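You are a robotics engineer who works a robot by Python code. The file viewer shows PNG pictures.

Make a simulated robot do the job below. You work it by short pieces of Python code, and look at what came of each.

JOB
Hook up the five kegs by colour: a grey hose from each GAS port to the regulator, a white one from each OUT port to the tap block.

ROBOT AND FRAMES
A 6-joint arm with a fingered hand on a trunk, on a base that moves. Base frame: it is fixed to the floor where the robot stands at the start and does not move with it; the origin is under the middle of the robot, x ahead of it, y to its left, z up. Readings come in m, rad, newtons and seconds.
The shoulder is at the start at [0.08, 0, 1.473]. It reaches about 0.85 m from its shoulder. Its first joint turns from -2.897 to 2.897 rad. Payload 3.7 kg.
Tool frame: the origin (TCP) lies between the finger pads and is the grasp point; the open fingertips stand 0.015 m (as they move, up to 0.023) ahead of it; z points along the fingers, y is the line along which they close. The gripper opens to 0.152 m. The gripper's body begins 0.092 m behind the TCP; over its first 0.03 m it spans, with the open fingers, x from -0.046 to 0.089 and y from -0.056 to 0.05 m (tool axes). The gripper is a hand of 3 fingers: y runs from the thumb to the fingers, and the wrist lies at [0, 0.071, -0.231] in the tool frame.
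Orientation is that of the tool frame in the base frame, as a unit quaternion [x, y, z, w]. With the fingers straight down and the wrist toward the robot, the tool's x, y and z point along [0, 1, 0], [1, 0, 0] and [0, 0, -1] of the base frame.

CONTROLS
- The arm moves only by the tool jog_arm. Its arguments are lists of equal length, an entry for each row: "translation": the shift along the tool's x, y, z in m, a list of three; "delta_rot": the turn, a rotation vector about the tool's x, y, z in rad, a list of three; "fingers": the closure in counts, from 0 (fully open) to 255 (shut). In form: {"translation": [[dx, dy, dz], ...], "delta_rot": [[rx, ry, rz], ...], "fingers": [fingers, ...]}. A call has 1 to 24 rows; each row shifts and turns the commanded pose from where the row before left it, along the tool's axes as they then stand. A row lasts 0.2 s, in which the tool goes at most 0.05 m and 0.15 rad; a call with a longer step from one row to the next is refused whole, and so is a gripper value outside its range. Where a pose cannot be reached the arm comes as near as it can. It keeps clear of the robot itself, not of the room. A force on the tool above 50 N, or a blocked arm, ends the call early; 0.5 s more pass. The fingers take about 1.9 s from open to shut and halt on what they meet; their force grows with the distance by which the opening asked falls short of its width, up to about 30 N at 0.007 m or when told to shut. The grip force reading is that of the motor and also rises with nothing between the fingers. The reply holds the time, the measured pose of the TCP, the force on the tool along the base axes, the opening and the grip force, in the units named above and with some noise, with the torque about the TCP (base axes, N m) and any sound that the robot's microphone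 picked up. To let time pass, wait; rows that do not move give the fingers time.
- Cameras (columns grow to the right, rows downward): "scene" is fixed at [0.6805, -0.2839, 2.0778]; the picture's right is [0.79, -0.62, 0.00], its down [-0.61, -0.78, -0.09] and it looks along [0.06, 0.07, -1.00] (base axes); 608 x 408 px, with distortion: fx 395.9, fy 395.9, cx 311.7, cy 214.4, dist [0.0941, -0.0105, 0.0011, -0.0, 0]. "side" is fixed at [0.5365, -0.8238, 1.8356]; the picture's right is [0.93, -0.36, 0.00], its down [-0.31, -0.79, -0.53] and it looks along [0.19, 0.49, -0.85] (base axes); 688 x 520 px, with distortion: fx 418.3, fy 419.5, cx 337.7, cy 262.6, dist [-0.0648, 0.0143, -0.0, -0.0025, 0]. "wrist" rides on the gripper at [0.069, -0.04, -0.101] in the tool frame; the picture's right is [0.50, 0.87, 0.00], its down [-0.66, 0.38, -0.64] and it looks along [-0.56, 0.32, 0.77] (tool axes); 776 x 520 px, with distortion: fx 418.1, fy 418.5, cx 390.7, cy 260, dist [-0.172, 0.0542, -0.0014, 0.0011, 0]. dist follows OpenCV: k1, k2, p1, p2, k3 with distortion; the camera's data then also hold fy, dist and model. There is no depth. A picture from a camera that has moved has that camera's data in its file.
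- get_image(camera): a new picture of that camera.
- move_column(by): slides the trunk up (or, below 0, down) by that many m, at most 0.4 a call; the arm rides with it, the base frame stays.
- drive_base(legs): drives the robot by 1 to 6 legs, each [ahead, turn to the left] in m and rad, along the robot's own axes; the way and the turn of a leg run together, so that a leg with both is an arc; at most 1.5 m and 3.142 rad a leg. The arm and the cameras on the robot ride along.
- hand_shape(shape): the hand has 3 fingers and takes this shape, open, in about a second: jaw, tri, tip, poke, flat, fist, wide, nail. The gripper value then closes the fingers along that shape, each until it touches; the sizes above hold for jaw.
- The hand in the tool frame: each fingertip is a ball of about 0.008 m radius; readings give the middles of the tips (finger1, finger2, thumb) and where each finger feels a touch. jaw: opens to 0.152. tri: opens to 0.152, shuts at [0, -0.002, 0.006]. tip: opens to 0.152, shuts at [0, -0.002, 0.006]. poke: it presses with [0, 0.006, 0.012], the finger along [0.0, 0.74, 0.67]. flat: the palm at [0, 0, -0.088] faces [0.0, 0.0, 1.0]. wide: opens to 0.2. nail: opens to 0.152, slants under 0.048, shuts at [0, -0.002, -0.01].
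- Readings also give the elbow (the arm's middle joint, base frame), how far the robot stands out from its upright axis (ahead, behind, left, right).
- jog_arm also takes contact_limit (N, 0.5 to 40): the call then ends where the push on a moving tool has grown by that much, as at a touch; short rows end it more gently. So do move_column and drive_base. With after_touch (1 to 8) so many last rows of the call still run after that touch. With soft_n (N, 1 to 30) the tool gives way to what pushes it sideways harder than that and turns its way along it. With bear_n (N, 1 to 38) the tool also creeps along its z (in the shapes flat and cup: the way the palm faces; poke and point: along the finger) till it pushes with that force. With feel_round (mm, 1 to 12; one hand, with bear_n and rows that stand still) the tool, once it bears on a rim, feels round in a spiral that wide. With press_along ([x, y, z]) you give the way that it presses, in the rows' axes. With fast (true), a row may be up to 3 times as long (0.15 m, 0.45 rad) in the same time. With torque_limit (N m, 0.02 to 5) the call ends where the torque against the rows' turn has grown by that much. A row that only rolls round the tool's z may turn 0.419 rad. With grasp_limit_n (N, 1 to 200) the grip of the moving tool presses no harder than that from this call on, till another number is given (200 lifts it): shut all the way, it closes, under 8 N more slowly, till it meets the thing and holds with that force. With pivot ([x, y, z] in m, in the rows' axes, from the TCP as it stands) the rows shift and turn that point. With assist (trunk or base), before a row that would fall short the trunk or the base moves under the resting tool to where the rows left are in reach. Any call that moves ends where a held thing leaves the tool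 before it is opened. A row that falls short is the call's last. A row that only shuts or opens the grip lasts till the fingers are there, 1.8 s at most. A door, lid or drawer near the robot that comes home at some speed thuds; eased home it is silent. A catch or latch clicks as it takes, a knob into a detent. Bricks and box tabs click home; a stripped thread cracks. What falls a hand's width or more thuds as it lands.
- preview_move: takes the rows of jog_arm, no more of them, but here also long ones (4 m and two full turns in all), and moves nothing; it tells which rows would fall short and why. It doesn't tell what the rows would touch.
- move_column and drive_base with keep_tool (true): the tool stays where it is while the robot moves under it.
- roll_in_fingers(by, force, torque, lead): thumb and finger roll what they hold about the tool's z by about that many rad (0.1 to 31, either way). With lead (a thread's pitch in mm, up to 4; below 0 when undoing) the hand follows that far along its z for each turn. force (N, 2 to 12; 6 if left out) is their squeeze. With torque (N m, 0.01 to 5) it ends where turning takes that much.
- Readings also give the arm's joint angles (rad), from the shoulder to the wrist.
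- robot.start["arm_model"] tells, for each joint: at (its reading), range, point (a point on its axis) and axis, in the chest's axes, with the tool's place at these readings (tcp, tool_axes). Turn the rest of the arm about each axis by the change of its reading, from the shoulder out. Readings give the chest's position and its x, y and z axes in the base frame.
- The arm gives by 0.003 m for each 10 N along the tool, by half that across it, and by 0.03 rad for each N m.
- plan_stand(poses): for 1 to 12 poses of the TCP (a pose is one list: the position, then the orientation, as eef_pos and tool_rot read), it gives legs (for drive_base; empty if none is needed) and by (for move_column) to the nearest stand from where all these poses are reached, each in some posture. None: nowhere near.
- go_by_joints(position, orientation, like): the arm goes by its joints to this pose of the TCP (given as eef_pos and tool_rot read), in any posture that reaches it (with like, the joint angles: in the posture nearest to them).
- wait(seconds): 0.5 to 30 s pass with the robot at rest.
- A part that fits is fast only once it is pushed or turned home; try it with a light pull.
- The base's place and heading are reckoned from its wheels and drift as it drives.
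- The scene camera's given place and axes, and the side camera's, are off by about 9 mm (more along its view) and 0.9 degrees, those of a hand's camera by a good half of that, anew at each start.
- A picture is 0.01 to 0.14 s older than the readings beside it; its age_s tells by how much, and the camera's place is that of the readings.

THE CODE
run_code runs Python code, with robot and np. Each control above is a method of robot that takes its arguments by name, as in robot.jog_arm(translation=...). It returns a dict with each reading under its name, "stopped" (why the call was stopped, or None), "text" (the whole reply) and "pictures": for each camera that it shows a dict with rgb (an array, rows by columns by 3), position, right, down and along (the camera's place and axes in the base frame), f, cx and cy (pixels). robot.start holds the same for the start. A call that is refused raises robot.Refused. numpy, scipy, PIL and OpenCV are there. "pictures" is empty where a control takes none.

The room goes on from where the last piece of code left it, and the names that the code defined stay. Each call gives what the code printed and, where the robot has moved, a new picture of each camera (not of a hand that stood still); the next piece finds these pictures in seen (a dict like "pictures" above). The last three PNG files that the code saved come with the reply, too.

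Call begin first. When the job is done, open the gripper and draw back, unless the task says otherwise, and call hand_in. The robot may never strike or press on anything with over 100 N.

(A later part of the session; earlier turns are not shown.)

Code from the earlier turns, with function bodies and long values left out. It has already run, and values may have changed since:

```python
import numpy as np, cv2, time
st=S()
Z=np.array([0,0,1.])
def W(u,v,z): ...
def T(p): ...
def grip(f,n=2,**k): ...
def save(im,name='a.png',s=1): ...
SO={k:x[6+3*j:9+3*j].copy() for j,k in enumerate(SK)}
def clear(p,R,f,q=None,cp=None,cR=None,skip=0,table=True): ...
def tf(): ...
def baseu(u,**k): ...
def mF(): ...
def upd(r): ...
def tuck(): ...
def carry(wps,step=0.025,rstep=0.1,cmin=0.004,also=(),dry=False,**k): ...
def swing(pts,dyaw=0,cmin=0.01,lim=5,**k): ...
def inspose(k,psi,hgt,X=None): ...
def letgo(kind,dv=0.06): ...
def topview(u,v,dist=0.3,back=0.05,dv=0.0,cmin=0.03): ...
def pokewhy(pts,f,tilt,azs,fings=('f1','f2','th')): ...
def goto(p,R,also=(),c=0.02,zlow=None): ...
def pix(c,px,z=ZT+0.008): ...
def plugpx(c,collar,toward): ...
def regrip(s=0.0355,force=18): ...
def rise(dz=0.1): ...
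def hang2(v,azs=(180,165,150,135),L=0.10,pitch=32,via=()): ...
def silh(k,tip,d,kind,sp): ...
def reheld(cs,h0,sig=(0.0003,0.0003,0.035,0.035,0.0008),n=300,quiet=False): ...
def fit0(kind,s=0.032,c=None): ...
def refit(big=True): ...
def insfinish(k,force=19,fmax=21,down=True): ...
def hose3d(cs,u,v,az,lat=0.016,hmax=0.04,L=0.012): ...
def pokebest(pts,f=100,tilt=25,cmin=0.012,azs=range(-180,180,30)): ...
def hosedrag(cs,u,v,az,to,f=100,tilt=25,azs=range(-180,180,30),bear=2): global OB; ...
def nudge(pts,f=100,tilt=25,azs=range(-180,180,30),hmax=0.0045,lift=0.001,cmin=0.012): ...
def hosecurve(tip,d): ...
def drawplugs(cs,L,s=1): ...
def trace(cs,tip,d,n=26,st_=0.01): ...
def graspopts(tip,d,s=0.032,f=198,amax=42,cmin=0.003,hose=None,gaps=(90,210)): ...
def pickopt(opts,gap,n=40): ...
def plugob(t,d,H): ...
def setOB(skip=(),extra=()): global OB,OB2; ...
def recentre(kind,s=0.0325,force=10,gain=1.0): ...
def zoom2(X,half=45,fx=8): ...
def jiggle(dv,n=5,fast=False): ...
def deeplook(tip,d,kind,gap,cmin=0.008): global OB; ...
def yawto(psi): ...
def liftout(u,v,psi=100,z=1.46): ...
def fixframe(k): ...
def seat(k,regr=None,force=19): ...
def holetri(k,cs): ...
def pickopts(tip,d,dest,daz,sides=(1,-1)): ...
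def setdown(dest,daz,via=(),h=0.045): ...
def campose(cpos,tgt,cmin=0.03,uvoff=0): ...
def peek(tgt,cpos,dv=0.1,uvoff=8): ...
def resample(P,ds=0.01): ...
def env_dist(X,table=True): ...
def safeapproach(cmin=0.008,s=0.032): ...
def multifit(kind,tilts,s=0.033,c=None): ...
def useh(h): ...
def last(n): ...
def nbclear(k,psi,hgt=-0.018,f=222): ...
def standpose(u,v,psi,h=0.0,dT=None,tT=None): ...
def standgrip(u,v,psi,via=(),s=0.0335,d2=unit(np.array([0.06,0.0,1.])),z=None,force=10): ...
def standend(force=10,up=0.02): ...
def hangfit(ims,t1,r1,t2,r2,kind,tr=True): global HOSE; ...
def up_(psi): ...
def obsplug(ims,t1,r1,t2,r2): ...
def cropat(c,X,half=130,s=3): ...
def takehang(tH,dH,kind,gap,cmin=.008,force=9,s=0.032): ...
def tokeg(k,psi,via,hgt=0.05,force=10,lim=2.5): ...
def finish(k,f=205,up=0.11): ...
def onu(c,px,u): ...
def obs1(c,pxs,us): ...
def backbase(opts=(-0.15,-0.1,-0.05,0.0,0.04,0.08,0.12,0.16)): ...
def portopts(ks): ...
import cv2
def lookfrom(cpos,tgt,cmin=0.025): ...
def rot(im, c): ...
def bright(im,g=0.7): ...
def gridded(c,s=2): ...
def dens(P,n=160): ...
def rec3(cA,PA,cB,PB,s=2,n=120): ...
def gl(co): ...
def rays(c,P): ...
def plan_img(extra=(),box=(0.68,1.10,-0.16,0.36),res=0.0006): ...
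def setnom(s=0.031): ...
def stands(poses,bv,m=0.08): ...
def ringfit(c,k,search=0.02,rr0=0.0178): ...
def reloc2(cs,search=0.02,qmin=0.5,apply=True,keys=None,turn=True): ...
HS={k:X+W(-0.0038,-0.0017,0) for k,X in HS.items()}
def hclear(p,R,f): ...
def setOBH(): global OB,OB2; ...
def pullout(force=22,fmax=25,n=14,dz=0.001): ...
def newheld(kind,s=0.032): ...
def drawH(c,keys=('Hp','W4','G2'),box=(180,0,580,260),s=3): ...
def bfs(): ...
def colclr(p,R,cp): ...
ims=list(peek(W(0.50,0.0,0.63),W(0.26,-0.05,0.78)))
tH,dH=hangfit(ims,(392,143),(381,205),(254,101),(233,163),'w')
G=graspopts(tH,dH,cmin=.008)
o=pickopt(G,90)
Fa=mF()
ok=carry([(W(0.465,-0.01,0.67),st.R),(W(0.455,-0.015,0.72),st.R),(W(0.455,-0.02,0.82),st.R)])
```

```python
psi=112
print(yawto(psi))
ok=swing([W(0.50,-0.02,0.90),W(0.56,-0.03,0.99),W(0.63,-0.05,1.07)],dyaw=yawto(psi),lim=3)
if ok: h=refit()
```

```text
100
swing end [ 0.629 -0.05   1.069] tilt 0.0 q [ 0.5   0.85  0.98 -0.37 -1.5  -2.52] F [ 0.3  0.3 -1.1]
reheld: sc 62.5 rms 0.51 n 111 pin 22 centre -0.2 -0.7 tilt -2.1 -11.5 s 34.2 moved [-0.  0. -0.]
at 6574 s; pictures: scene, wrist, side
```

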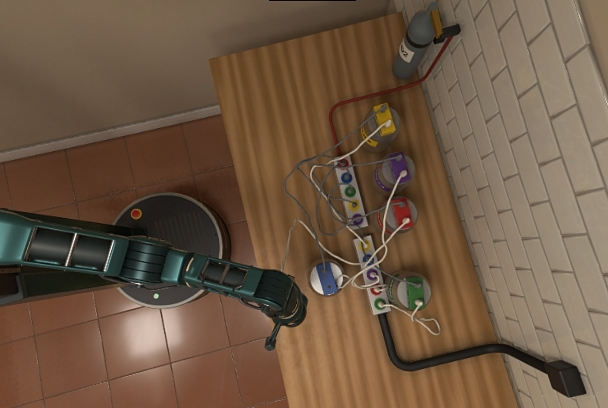

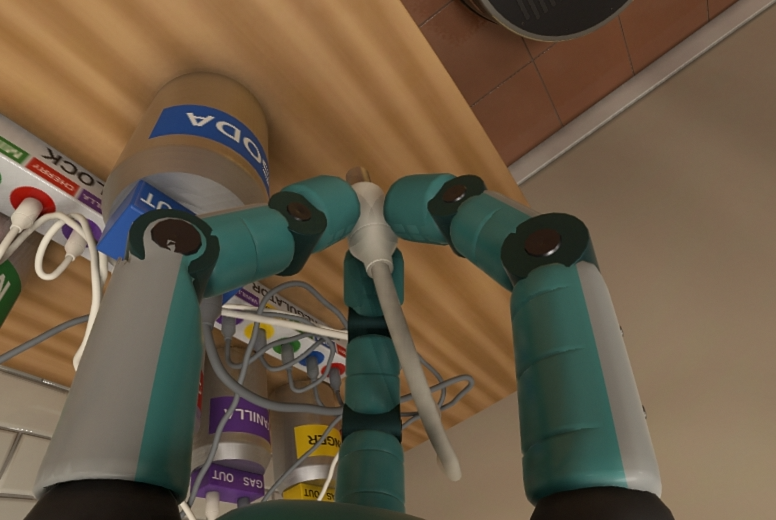

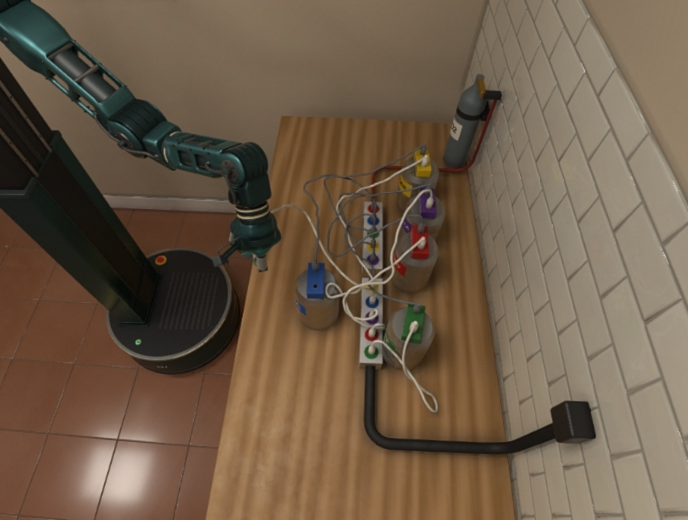

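```python
psi=108
im=tokeg('B2',psi,[(W(0.70,-0.07,1.07),up_(psi))],hgt=0.04,force=10)
save(im,'a.png')
```

```text
stand -> [0.236 0.23  1.473]
carried True pull [ 0.1 -0.3 -0.1] [ 0.754 -0.068  1.054]
  f 255 r [13.1 13.5 13.8] z [5.4 4.  5.3] open 0.0155 gf 8.6 touch [[0.0066, 0.0024, 0.0048], [-0.0068, 0.0029, 0.0046], [0.0004, -0.0078, 0.0064]] F [ 0.  -0.2 -0.5]
reheld: sc 63.2 rms 0.47 n 111 pin 28 centre -0.2 -0.5 tilt -2.5 -12.1 s 34.2 moved [ 0. -0.  0.]
reheld: sc 63.1 rms 0.48 n 110 pin 27 centre -0.2 -0.5 tilt -2.9 -12.2 s 34.2 moved [-0.3 -0.1 -0. ]
hole q 0.72 off nominal [-1.5 -6.7  0. ] tip-hole [ 1.8  5.9 27.9]
reheld: sc 63.0 rms 0.46 n 112 pin 27 centre -0.4 -0.4 tilt -3.1 -12.0 s 34.1 moved [-0.2  0.2 -0. ]
hole q 0.69 off nominal [-2.1 -5.9  0. ] tip-hole [ 0.7  0.2 17.7]
at 6591 s; pictures: scene, wrist, side, a.png
```

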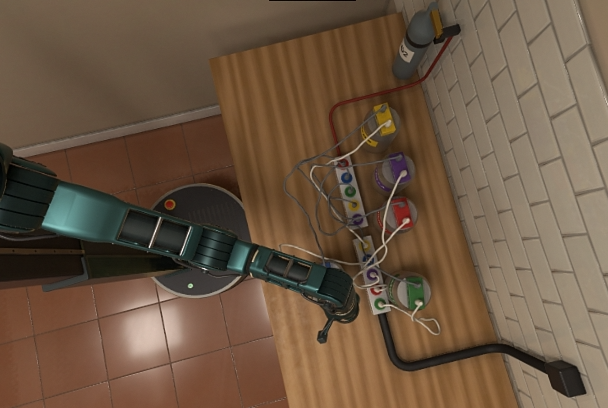

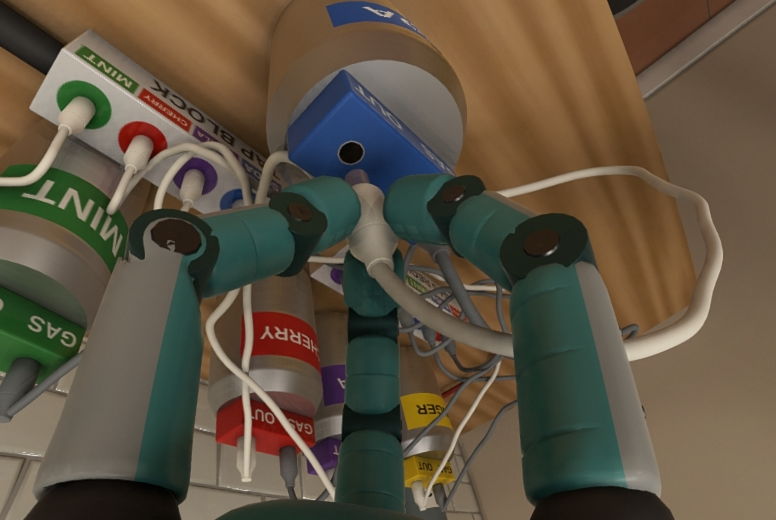

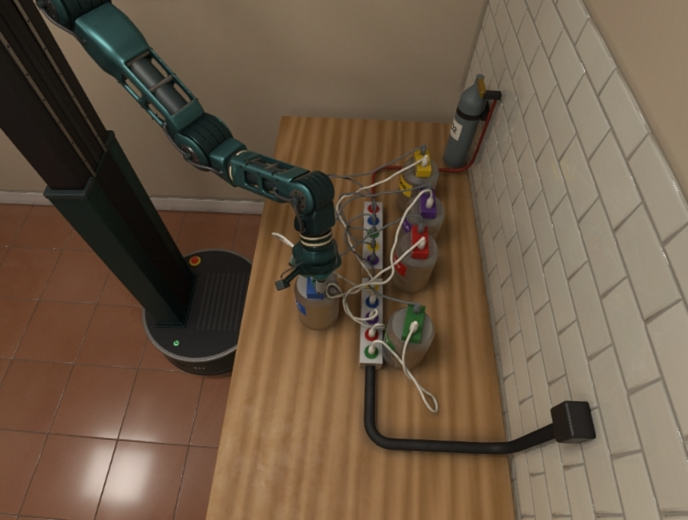

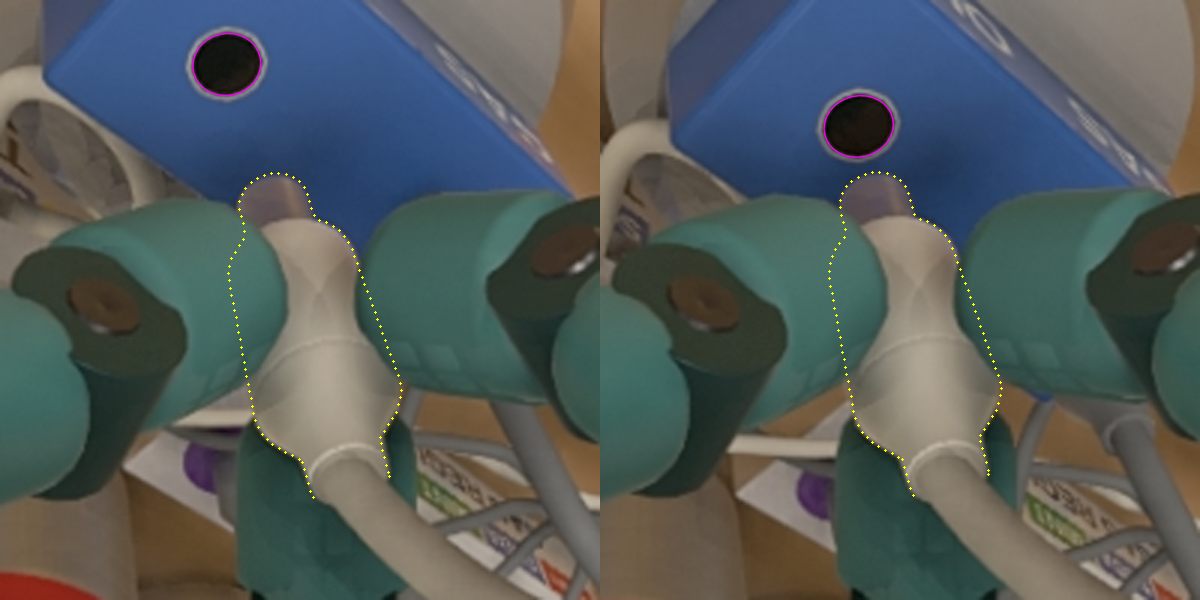

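```python
finish('B2',f=210)
```

```text
left [-0.2  1.2  0.2]
STOPPED: stopped in row 9: the force on the tool changed by as much as was asked; th
tip-hole [ 0.9 -0.4 -7.1] F [ 0.5 -0.   0.8] touch [[6.9, 3.7, 3.9], [-6.7, 3.1, 4.5], [0.2, -7.8, 6.0]]
7.1:2(1) 8.0:4(1) 9.8:3(1) 11.9:3(1)
tip-hole [  1.   -0.7 -12. ] F [ 0.4 -0.3  3.2] touch [[6.7, 2.6, 3.8], [-6.3, 3.5, 5.3], [-0.7, -7.8, 6.4]]
  >> heard: snap
11.7:5(1) 12.0:6(1) 14.3:8(1) 14.8:10(1) 14.3:12(1) 14.7:14(1) 17.9:11(1) 18.4:11(1) 20.2:14(1) 20.4:17(1)
tip-hole [  0.9  -0.2 -19.8] F [ 0.2  0.9 16.7] touch [[6.3, 2.7, 4.4], [-7.5, 3.0, 3.6], [0.0, -7.9, 5.2]]
seated True
  unload depth 19.0 F [ 0.3  0.2 -1.2]
  unload depth 17.7 F [-0.1  0.2 -3.6]
  unload depth 17.9 F [-0.1  0.2 -0.2]
pull test ok ['B1', 'B2', 'G1', 'G2', 'P1', 'P2', 'R1', 'R2', 'Rblue', 'Rgreen', 'Rpurple', 'Rred', 'Ryellow', 'Tblue', 'Tgreen', 'Tpurple', 'Tred', 'Tyellow', 'Y1', 'Y2']
at 6639 s; pictures: scene, wrist, side
```

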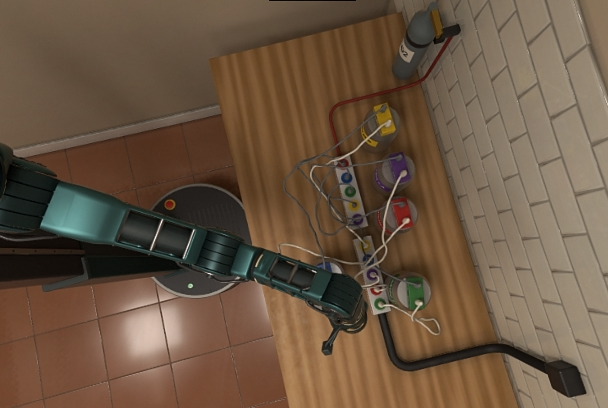

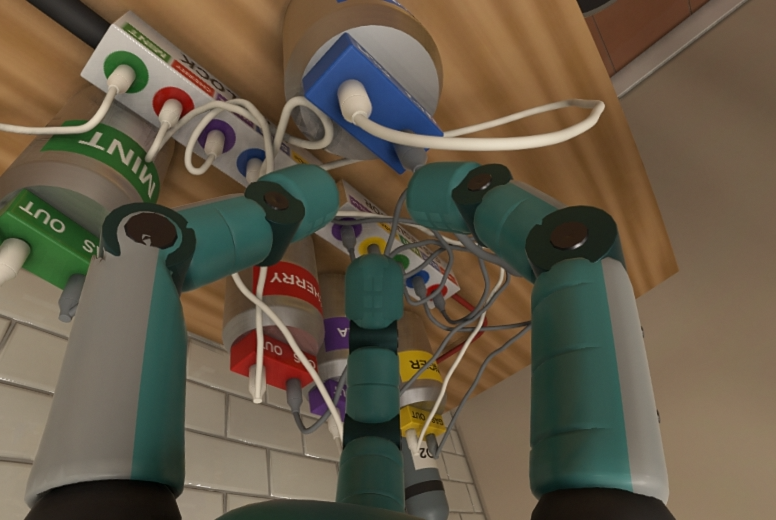

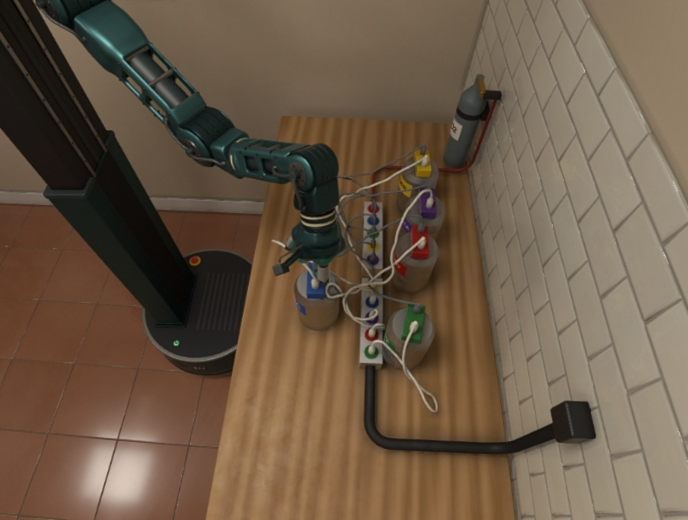

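```python
HS['W3']=np.linspace(SO['B2']+0.06*Z,W(0.68,0.08,0.98),30);setOBH()
rise(0.06);grip(0,3)
tg=W(0.86,-0.08,0.93)
x1=lookfrom(W(0.84,-0.22,1.20),tg)
x2=lookfrom(W(0.74,-0.30,1.08),tg)
x3=lookfrom(W(0.86,-0.03,1.27),tg)
save(bright(rot(cropat(x1,tg,half=200,s=2.8),x1)),'a.png')
save(bright(rot(cropat(x2,tg,half=200,s=2.8),x2)),'b.png')
save(bright(rot(cropat(x3,tg,half=200,s=2.8),x3)),'c.png')
```

```text
stand -> [0.279 0.236 1.473]
at 6662 s; pictures: scene, wrist, side, a.png, b.png, c.png
```

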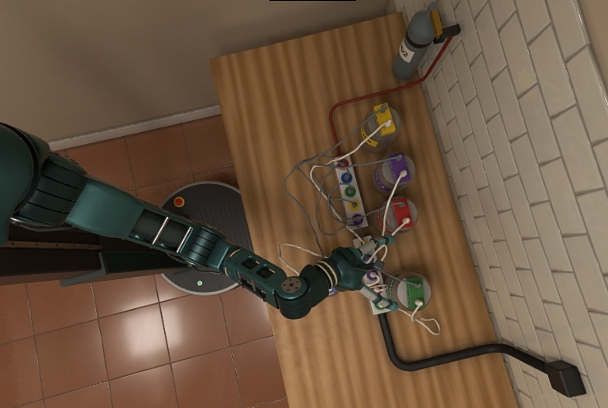

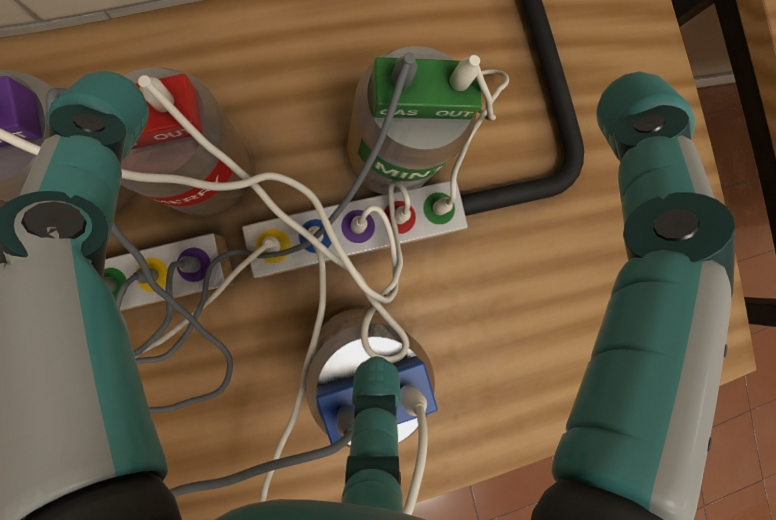

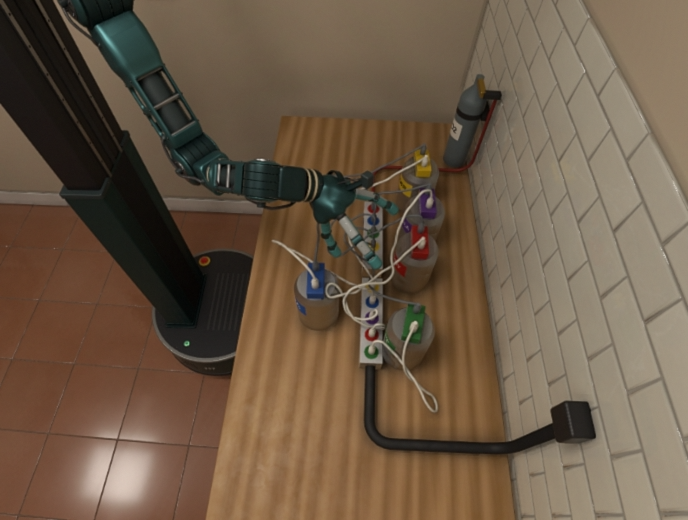

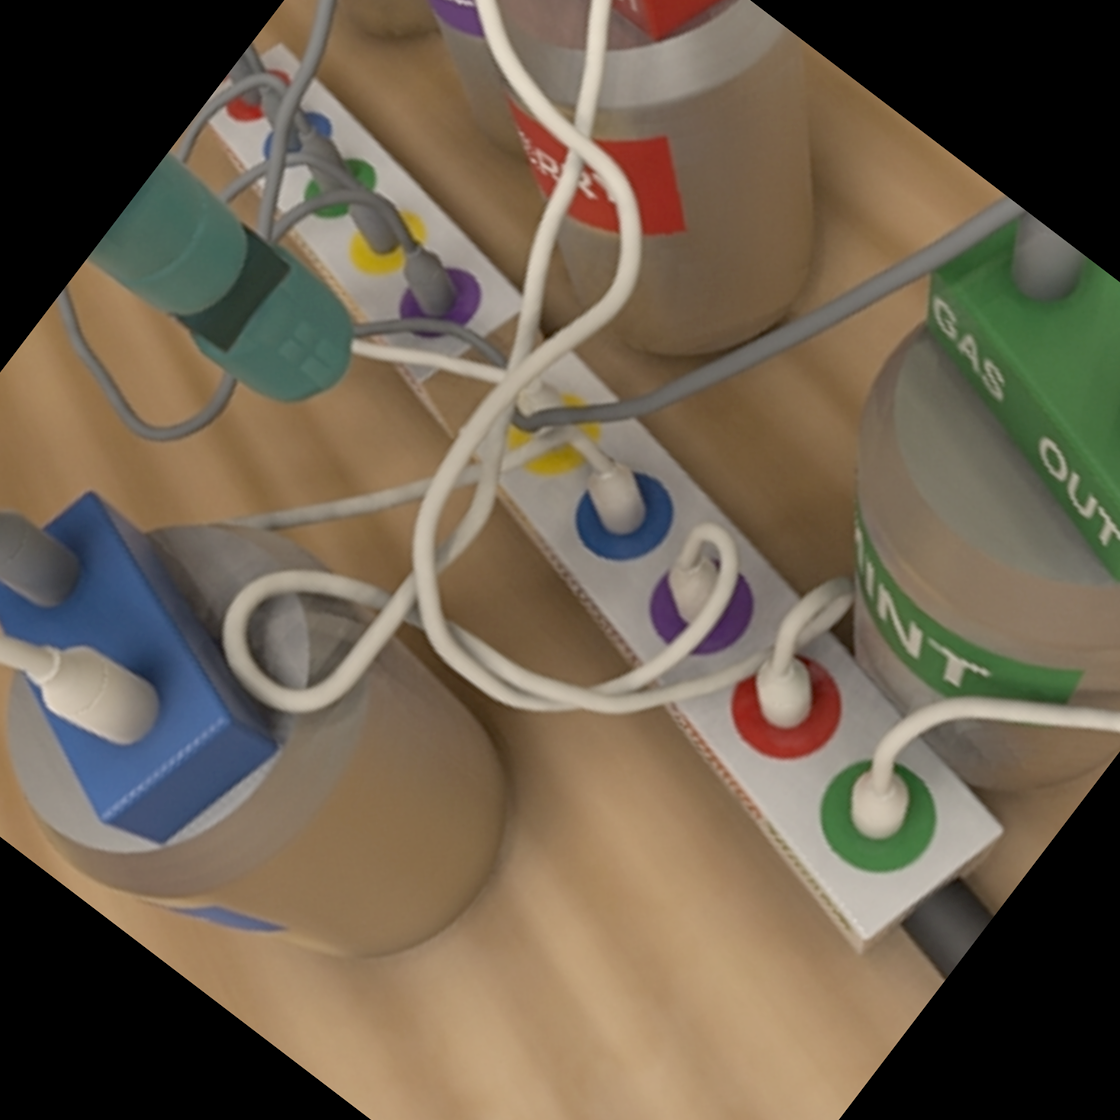

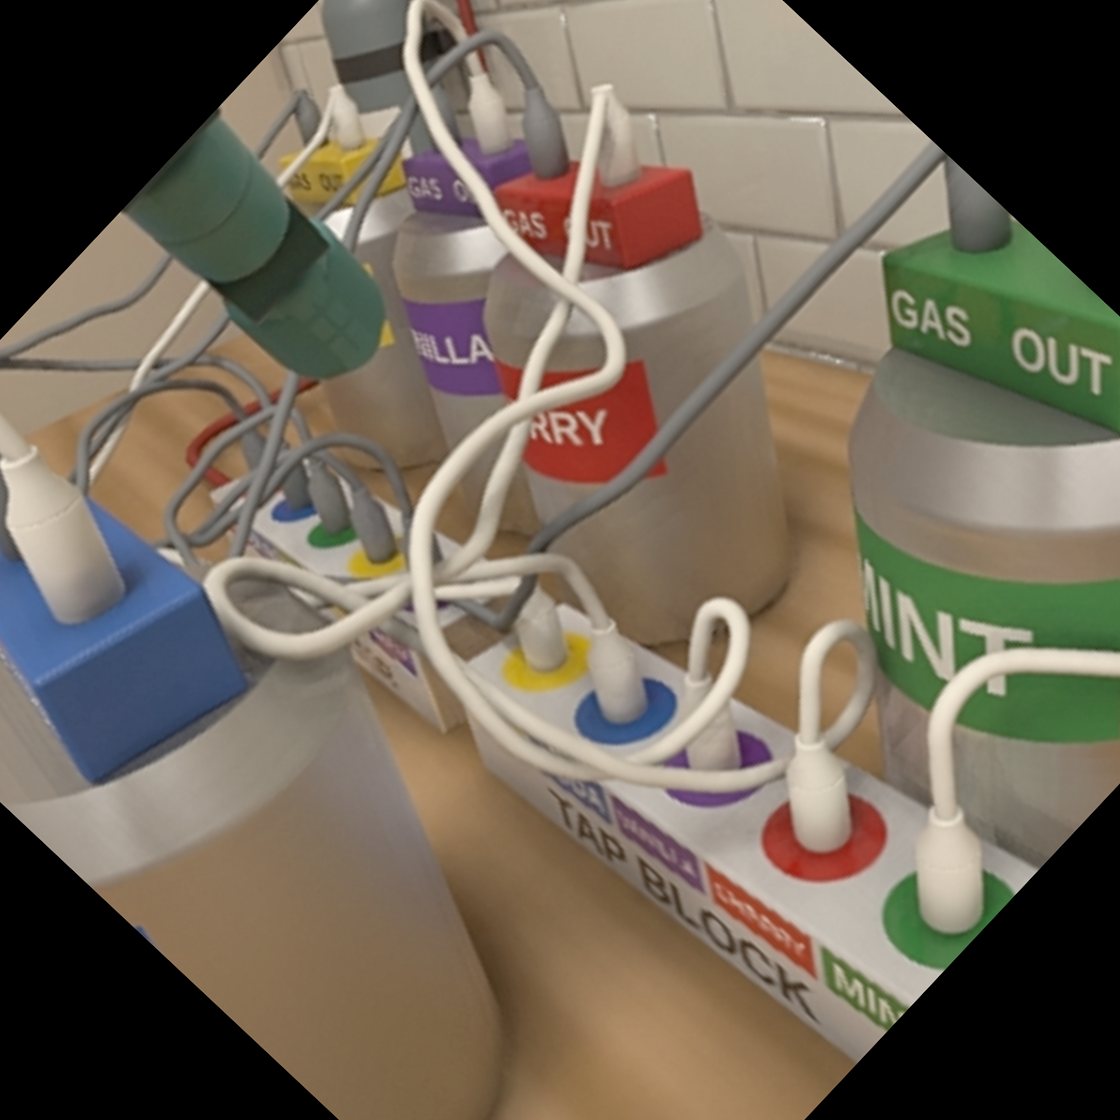

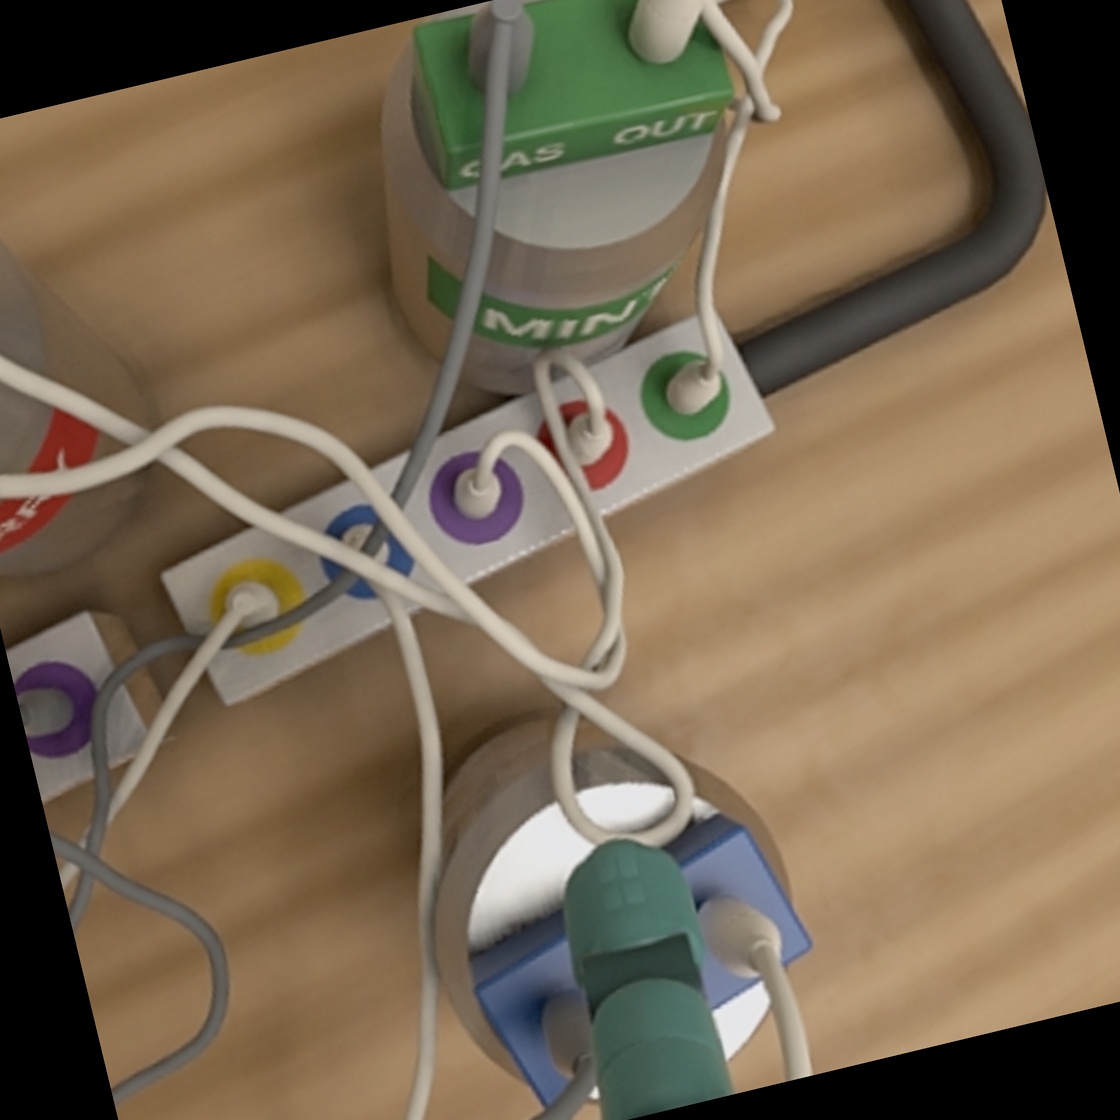

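```python
y1=lookfrom(W(0.76,0.30,1.17),W(1.03,0.28,0.99))
y2=lookfrom(W(0.76,0.02,1.20),W(1.00,-0.01,0.99))
y3=lookfrom(W(0.50,-0.12,1.08),W(0.755,-0.045,0.99))
y4=lookfrom(W(0.52,0.20,0.98),W(0.90,0.19,0.85))
y5=lookfrom(W(0.64,-0.26,0.99),W(0.90,-0.08,0.85))
def tile(c,k,half=32,s=5):
    im=bright(rot(cropat(c,SO[k]+0.012*Z,half=half,s=s),c));im=cv2.resize(im,(300,300));cv2.putText(im,k,(5,20),0,0.7,(0,255,255),2);return im
rowsI=[[(y1,'Y1'),(y1,'Y2'),(y1,'P1'),(y1,'P2'),(y2,'R1')],[(y2,'R2'),(y2,'G1'),(y2,'G2'),(y3,'B1'),(y3,'B2')],[(y4,k) for k in ('Rred','Rblue','Rgreen','Ryellow','Rpurple')],[(y5,k) for k in ('Tyellow','Tblue','Tpurple','Tred','Tgreen')]]
save(np.vstack([np.hstack([tile(c,k) for c,k in r_]) for r_ in rowsI]),'a.png')
```

```text
at 6687 s; pictures: scene, wrist, side, a.png
```

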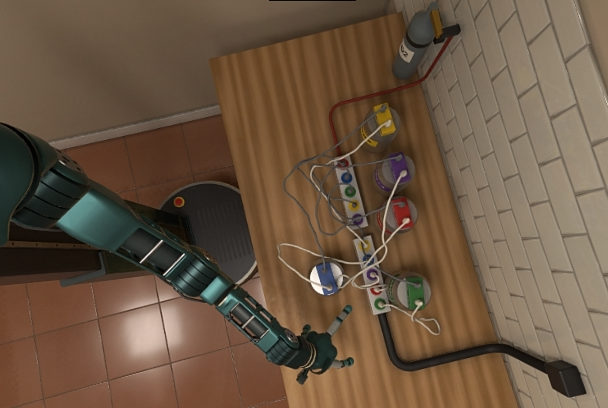

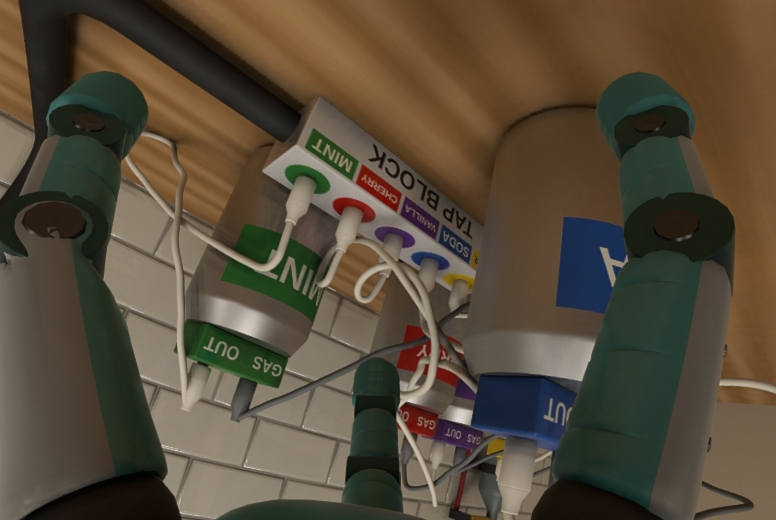

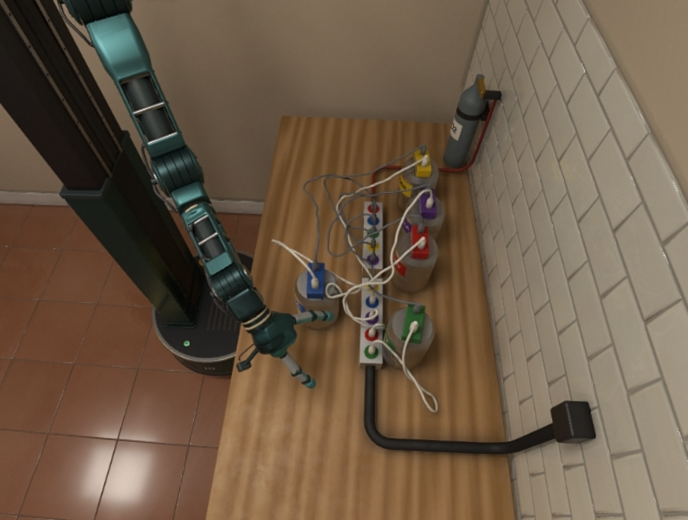

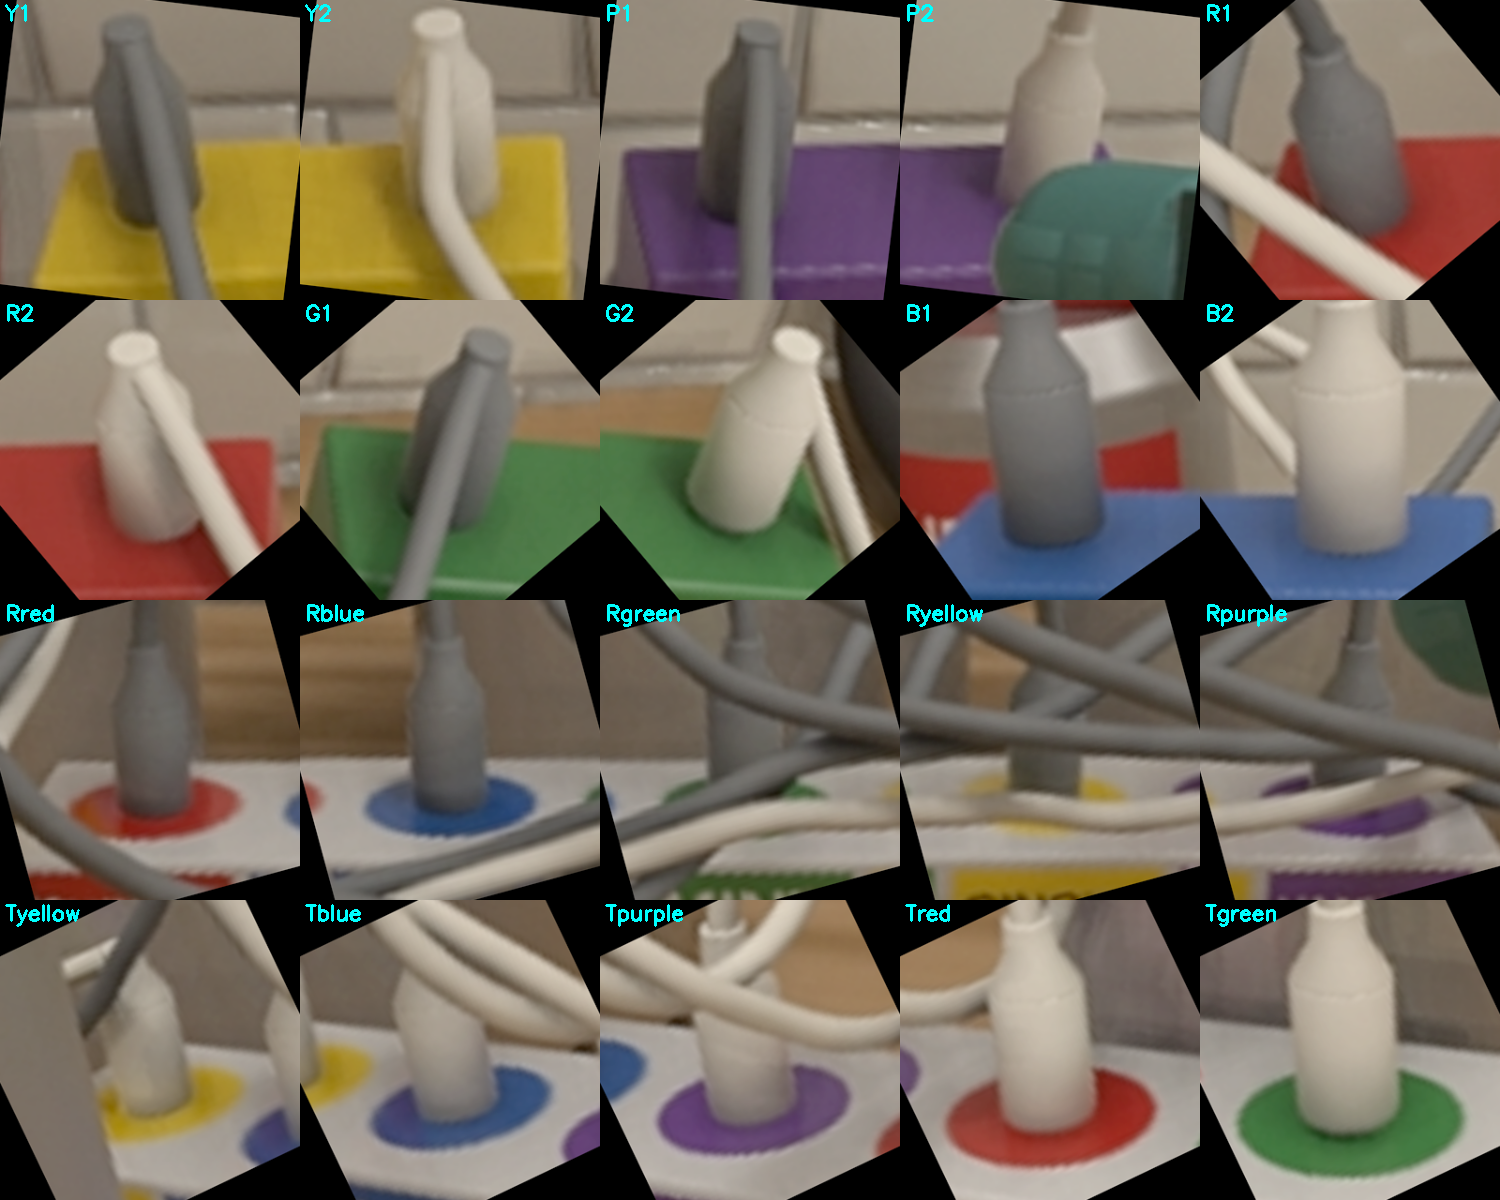

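```python
rise(0.10);tuck();baseu(0.0);grip(0,2)
r=upd(robot.wait(seconds=3));print(T(st.p),T(st.cp),r.get('text')[-200:])
s0=robot.start['pictures'];out=[]
for nm,box in (('scene',(230,10,480,400)),('side',(240,60,520,430))):
    a=s0[nm]['rgb'];b=robot.get_image(camera=nm)['pictures'][nm]['rgb'];x0,y0,x1,y1=box
    out.append(cv2.resize(np.hstack([a[y0:y1,x0:x1],b[y0:y1,x0:x1]]),None,fx=2.6,fy=2.6,interpolation=cv2.INTER_CUBIC))
save(out[0],'a.png');save(out[1],'b.png')
```

```text
[0.509  0.1989 1.1993] [0.0071 0.2309 1.473 ] 
robot x, y, heading: [0.1071, 0.1989, -0.472]
stands out: [0.562, 0.268, 0.304, 0.304]
chest position: [0.1086, 0.1985, 1.473]
chest axes: [[0.892, -0.452, 0.0], [0.452, 0.892, 0.0], [0.0, 0.0, 1.0]]
at 6697 s; pictures: scene, wrist, side, a.png, b.png
```

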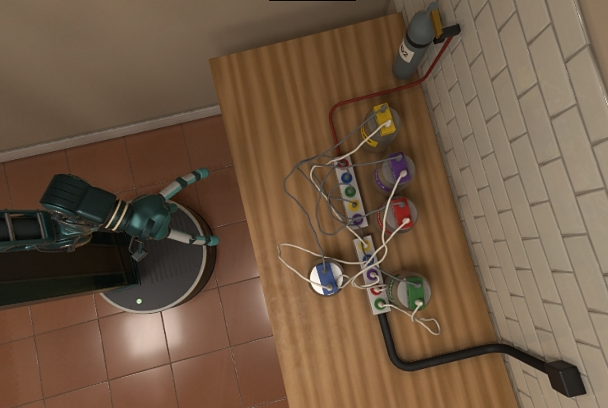

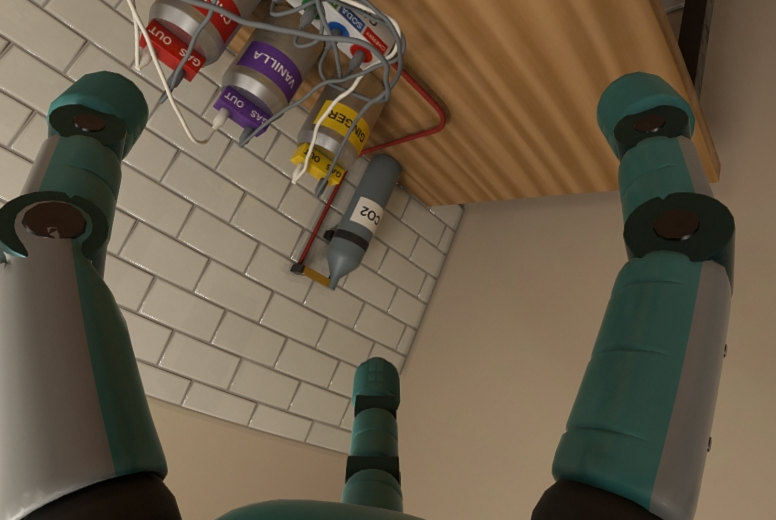

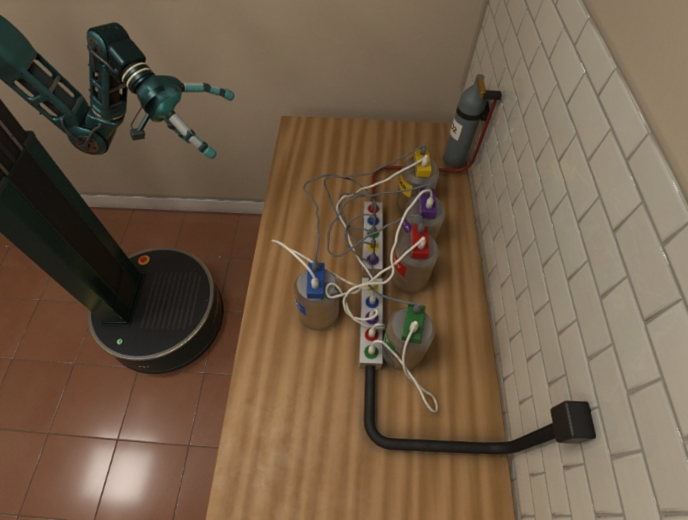

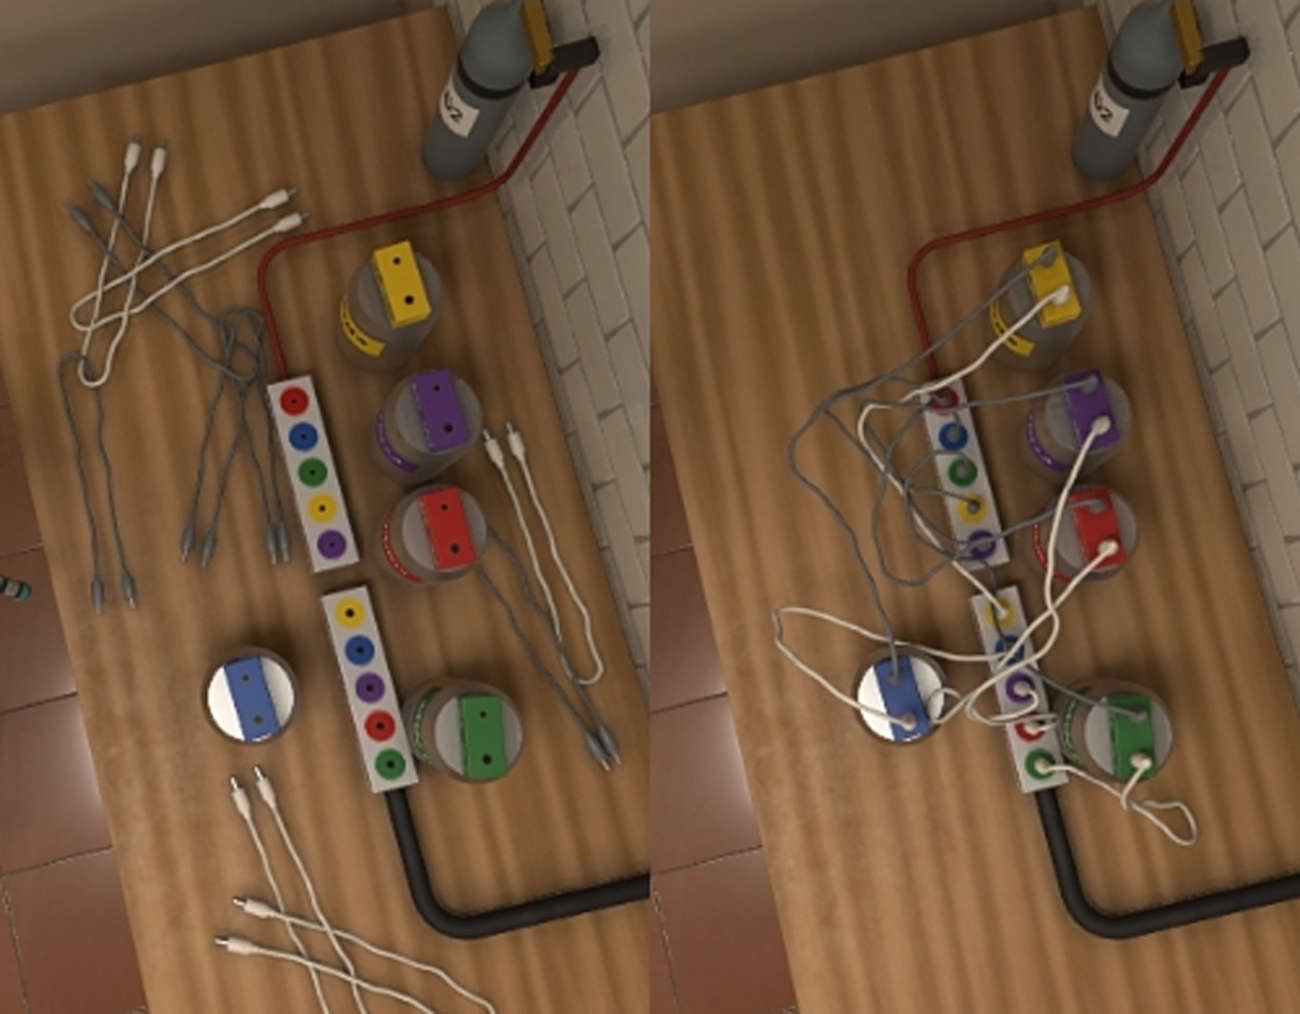

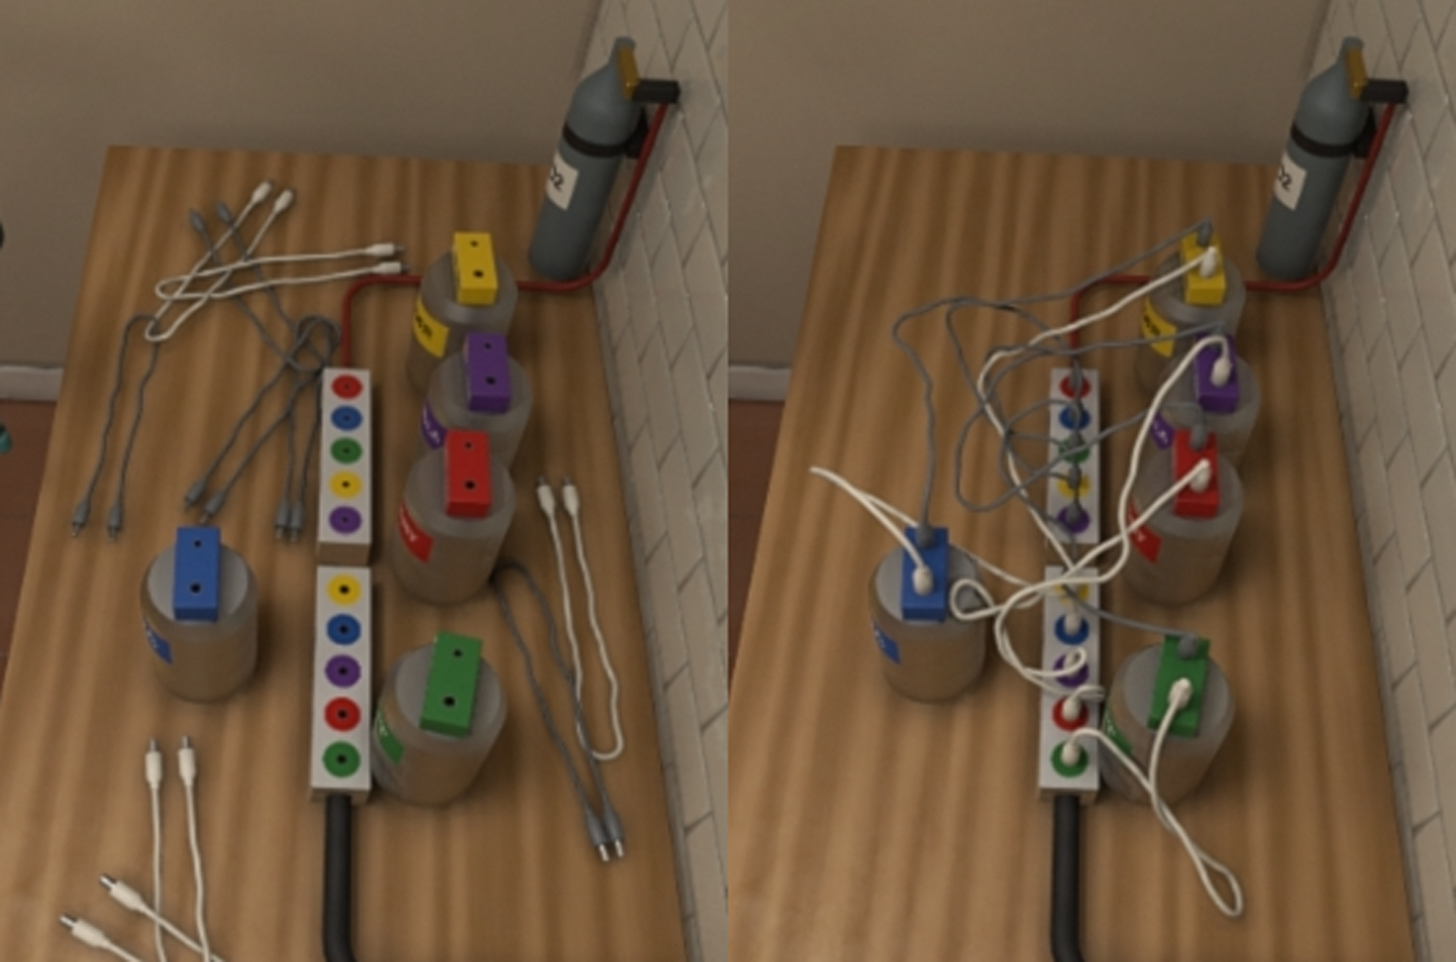

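```python
r = robot.wait(seconds=1.0)
print(r["text"])
from PIL import Image
for c in ["scene","side"]:
    p = robot.get_image(camera=c)["pictures"][c]
    im = Image.fromarray(np.asarray(p["rgb"]).astype(np.uint8))
    im = im.resize((im.width*2, im.height*2), Image.LANCZOS)
    im.save(f"final_{c}.png")
```

```text
time: 6698.3
eef_pos: [0.5347, -0.0686, 1.1993]
tool_rot: [0.093, 0.937, -0.073, 0.328]
wrist_force: [0.0, 0.2, -1.0]
mean force: [-0.13, -0.23, 0.05]
wrist_torque: [0.03, -0.01, 0.01]
opening: 0.1518
grip_force: 0.2
shape: jaw
fingertips: [[0.0734, 0.042, 0.0059], [-0.0734, 0.0418, 0.0057], [-0.0005, -0.0851, 0.0061]]
joint angles: [-0.007, 0.241, 0.0, 2.463, -0.602, -1.799, -2.002]
elbow: [0.2837, 0.1083, 1.1504]
trunk travel left (down, up): [-0.834, 0.006]
robot x, y, heading: [0.1071, 0.1989, -0.472]
stands out: [0.562, 0.268, 0.304, 0.304]
chest position: [0.1086, 0.1985, 1.473]
chest axes: [[0.892, -0.452, 0.0], [0.452, 0.892, 0.0], [0.0, 0.0, 1.0]]
at 6698 s; pictures: scene, wrist, side, final_scene.png, final_side.png
```

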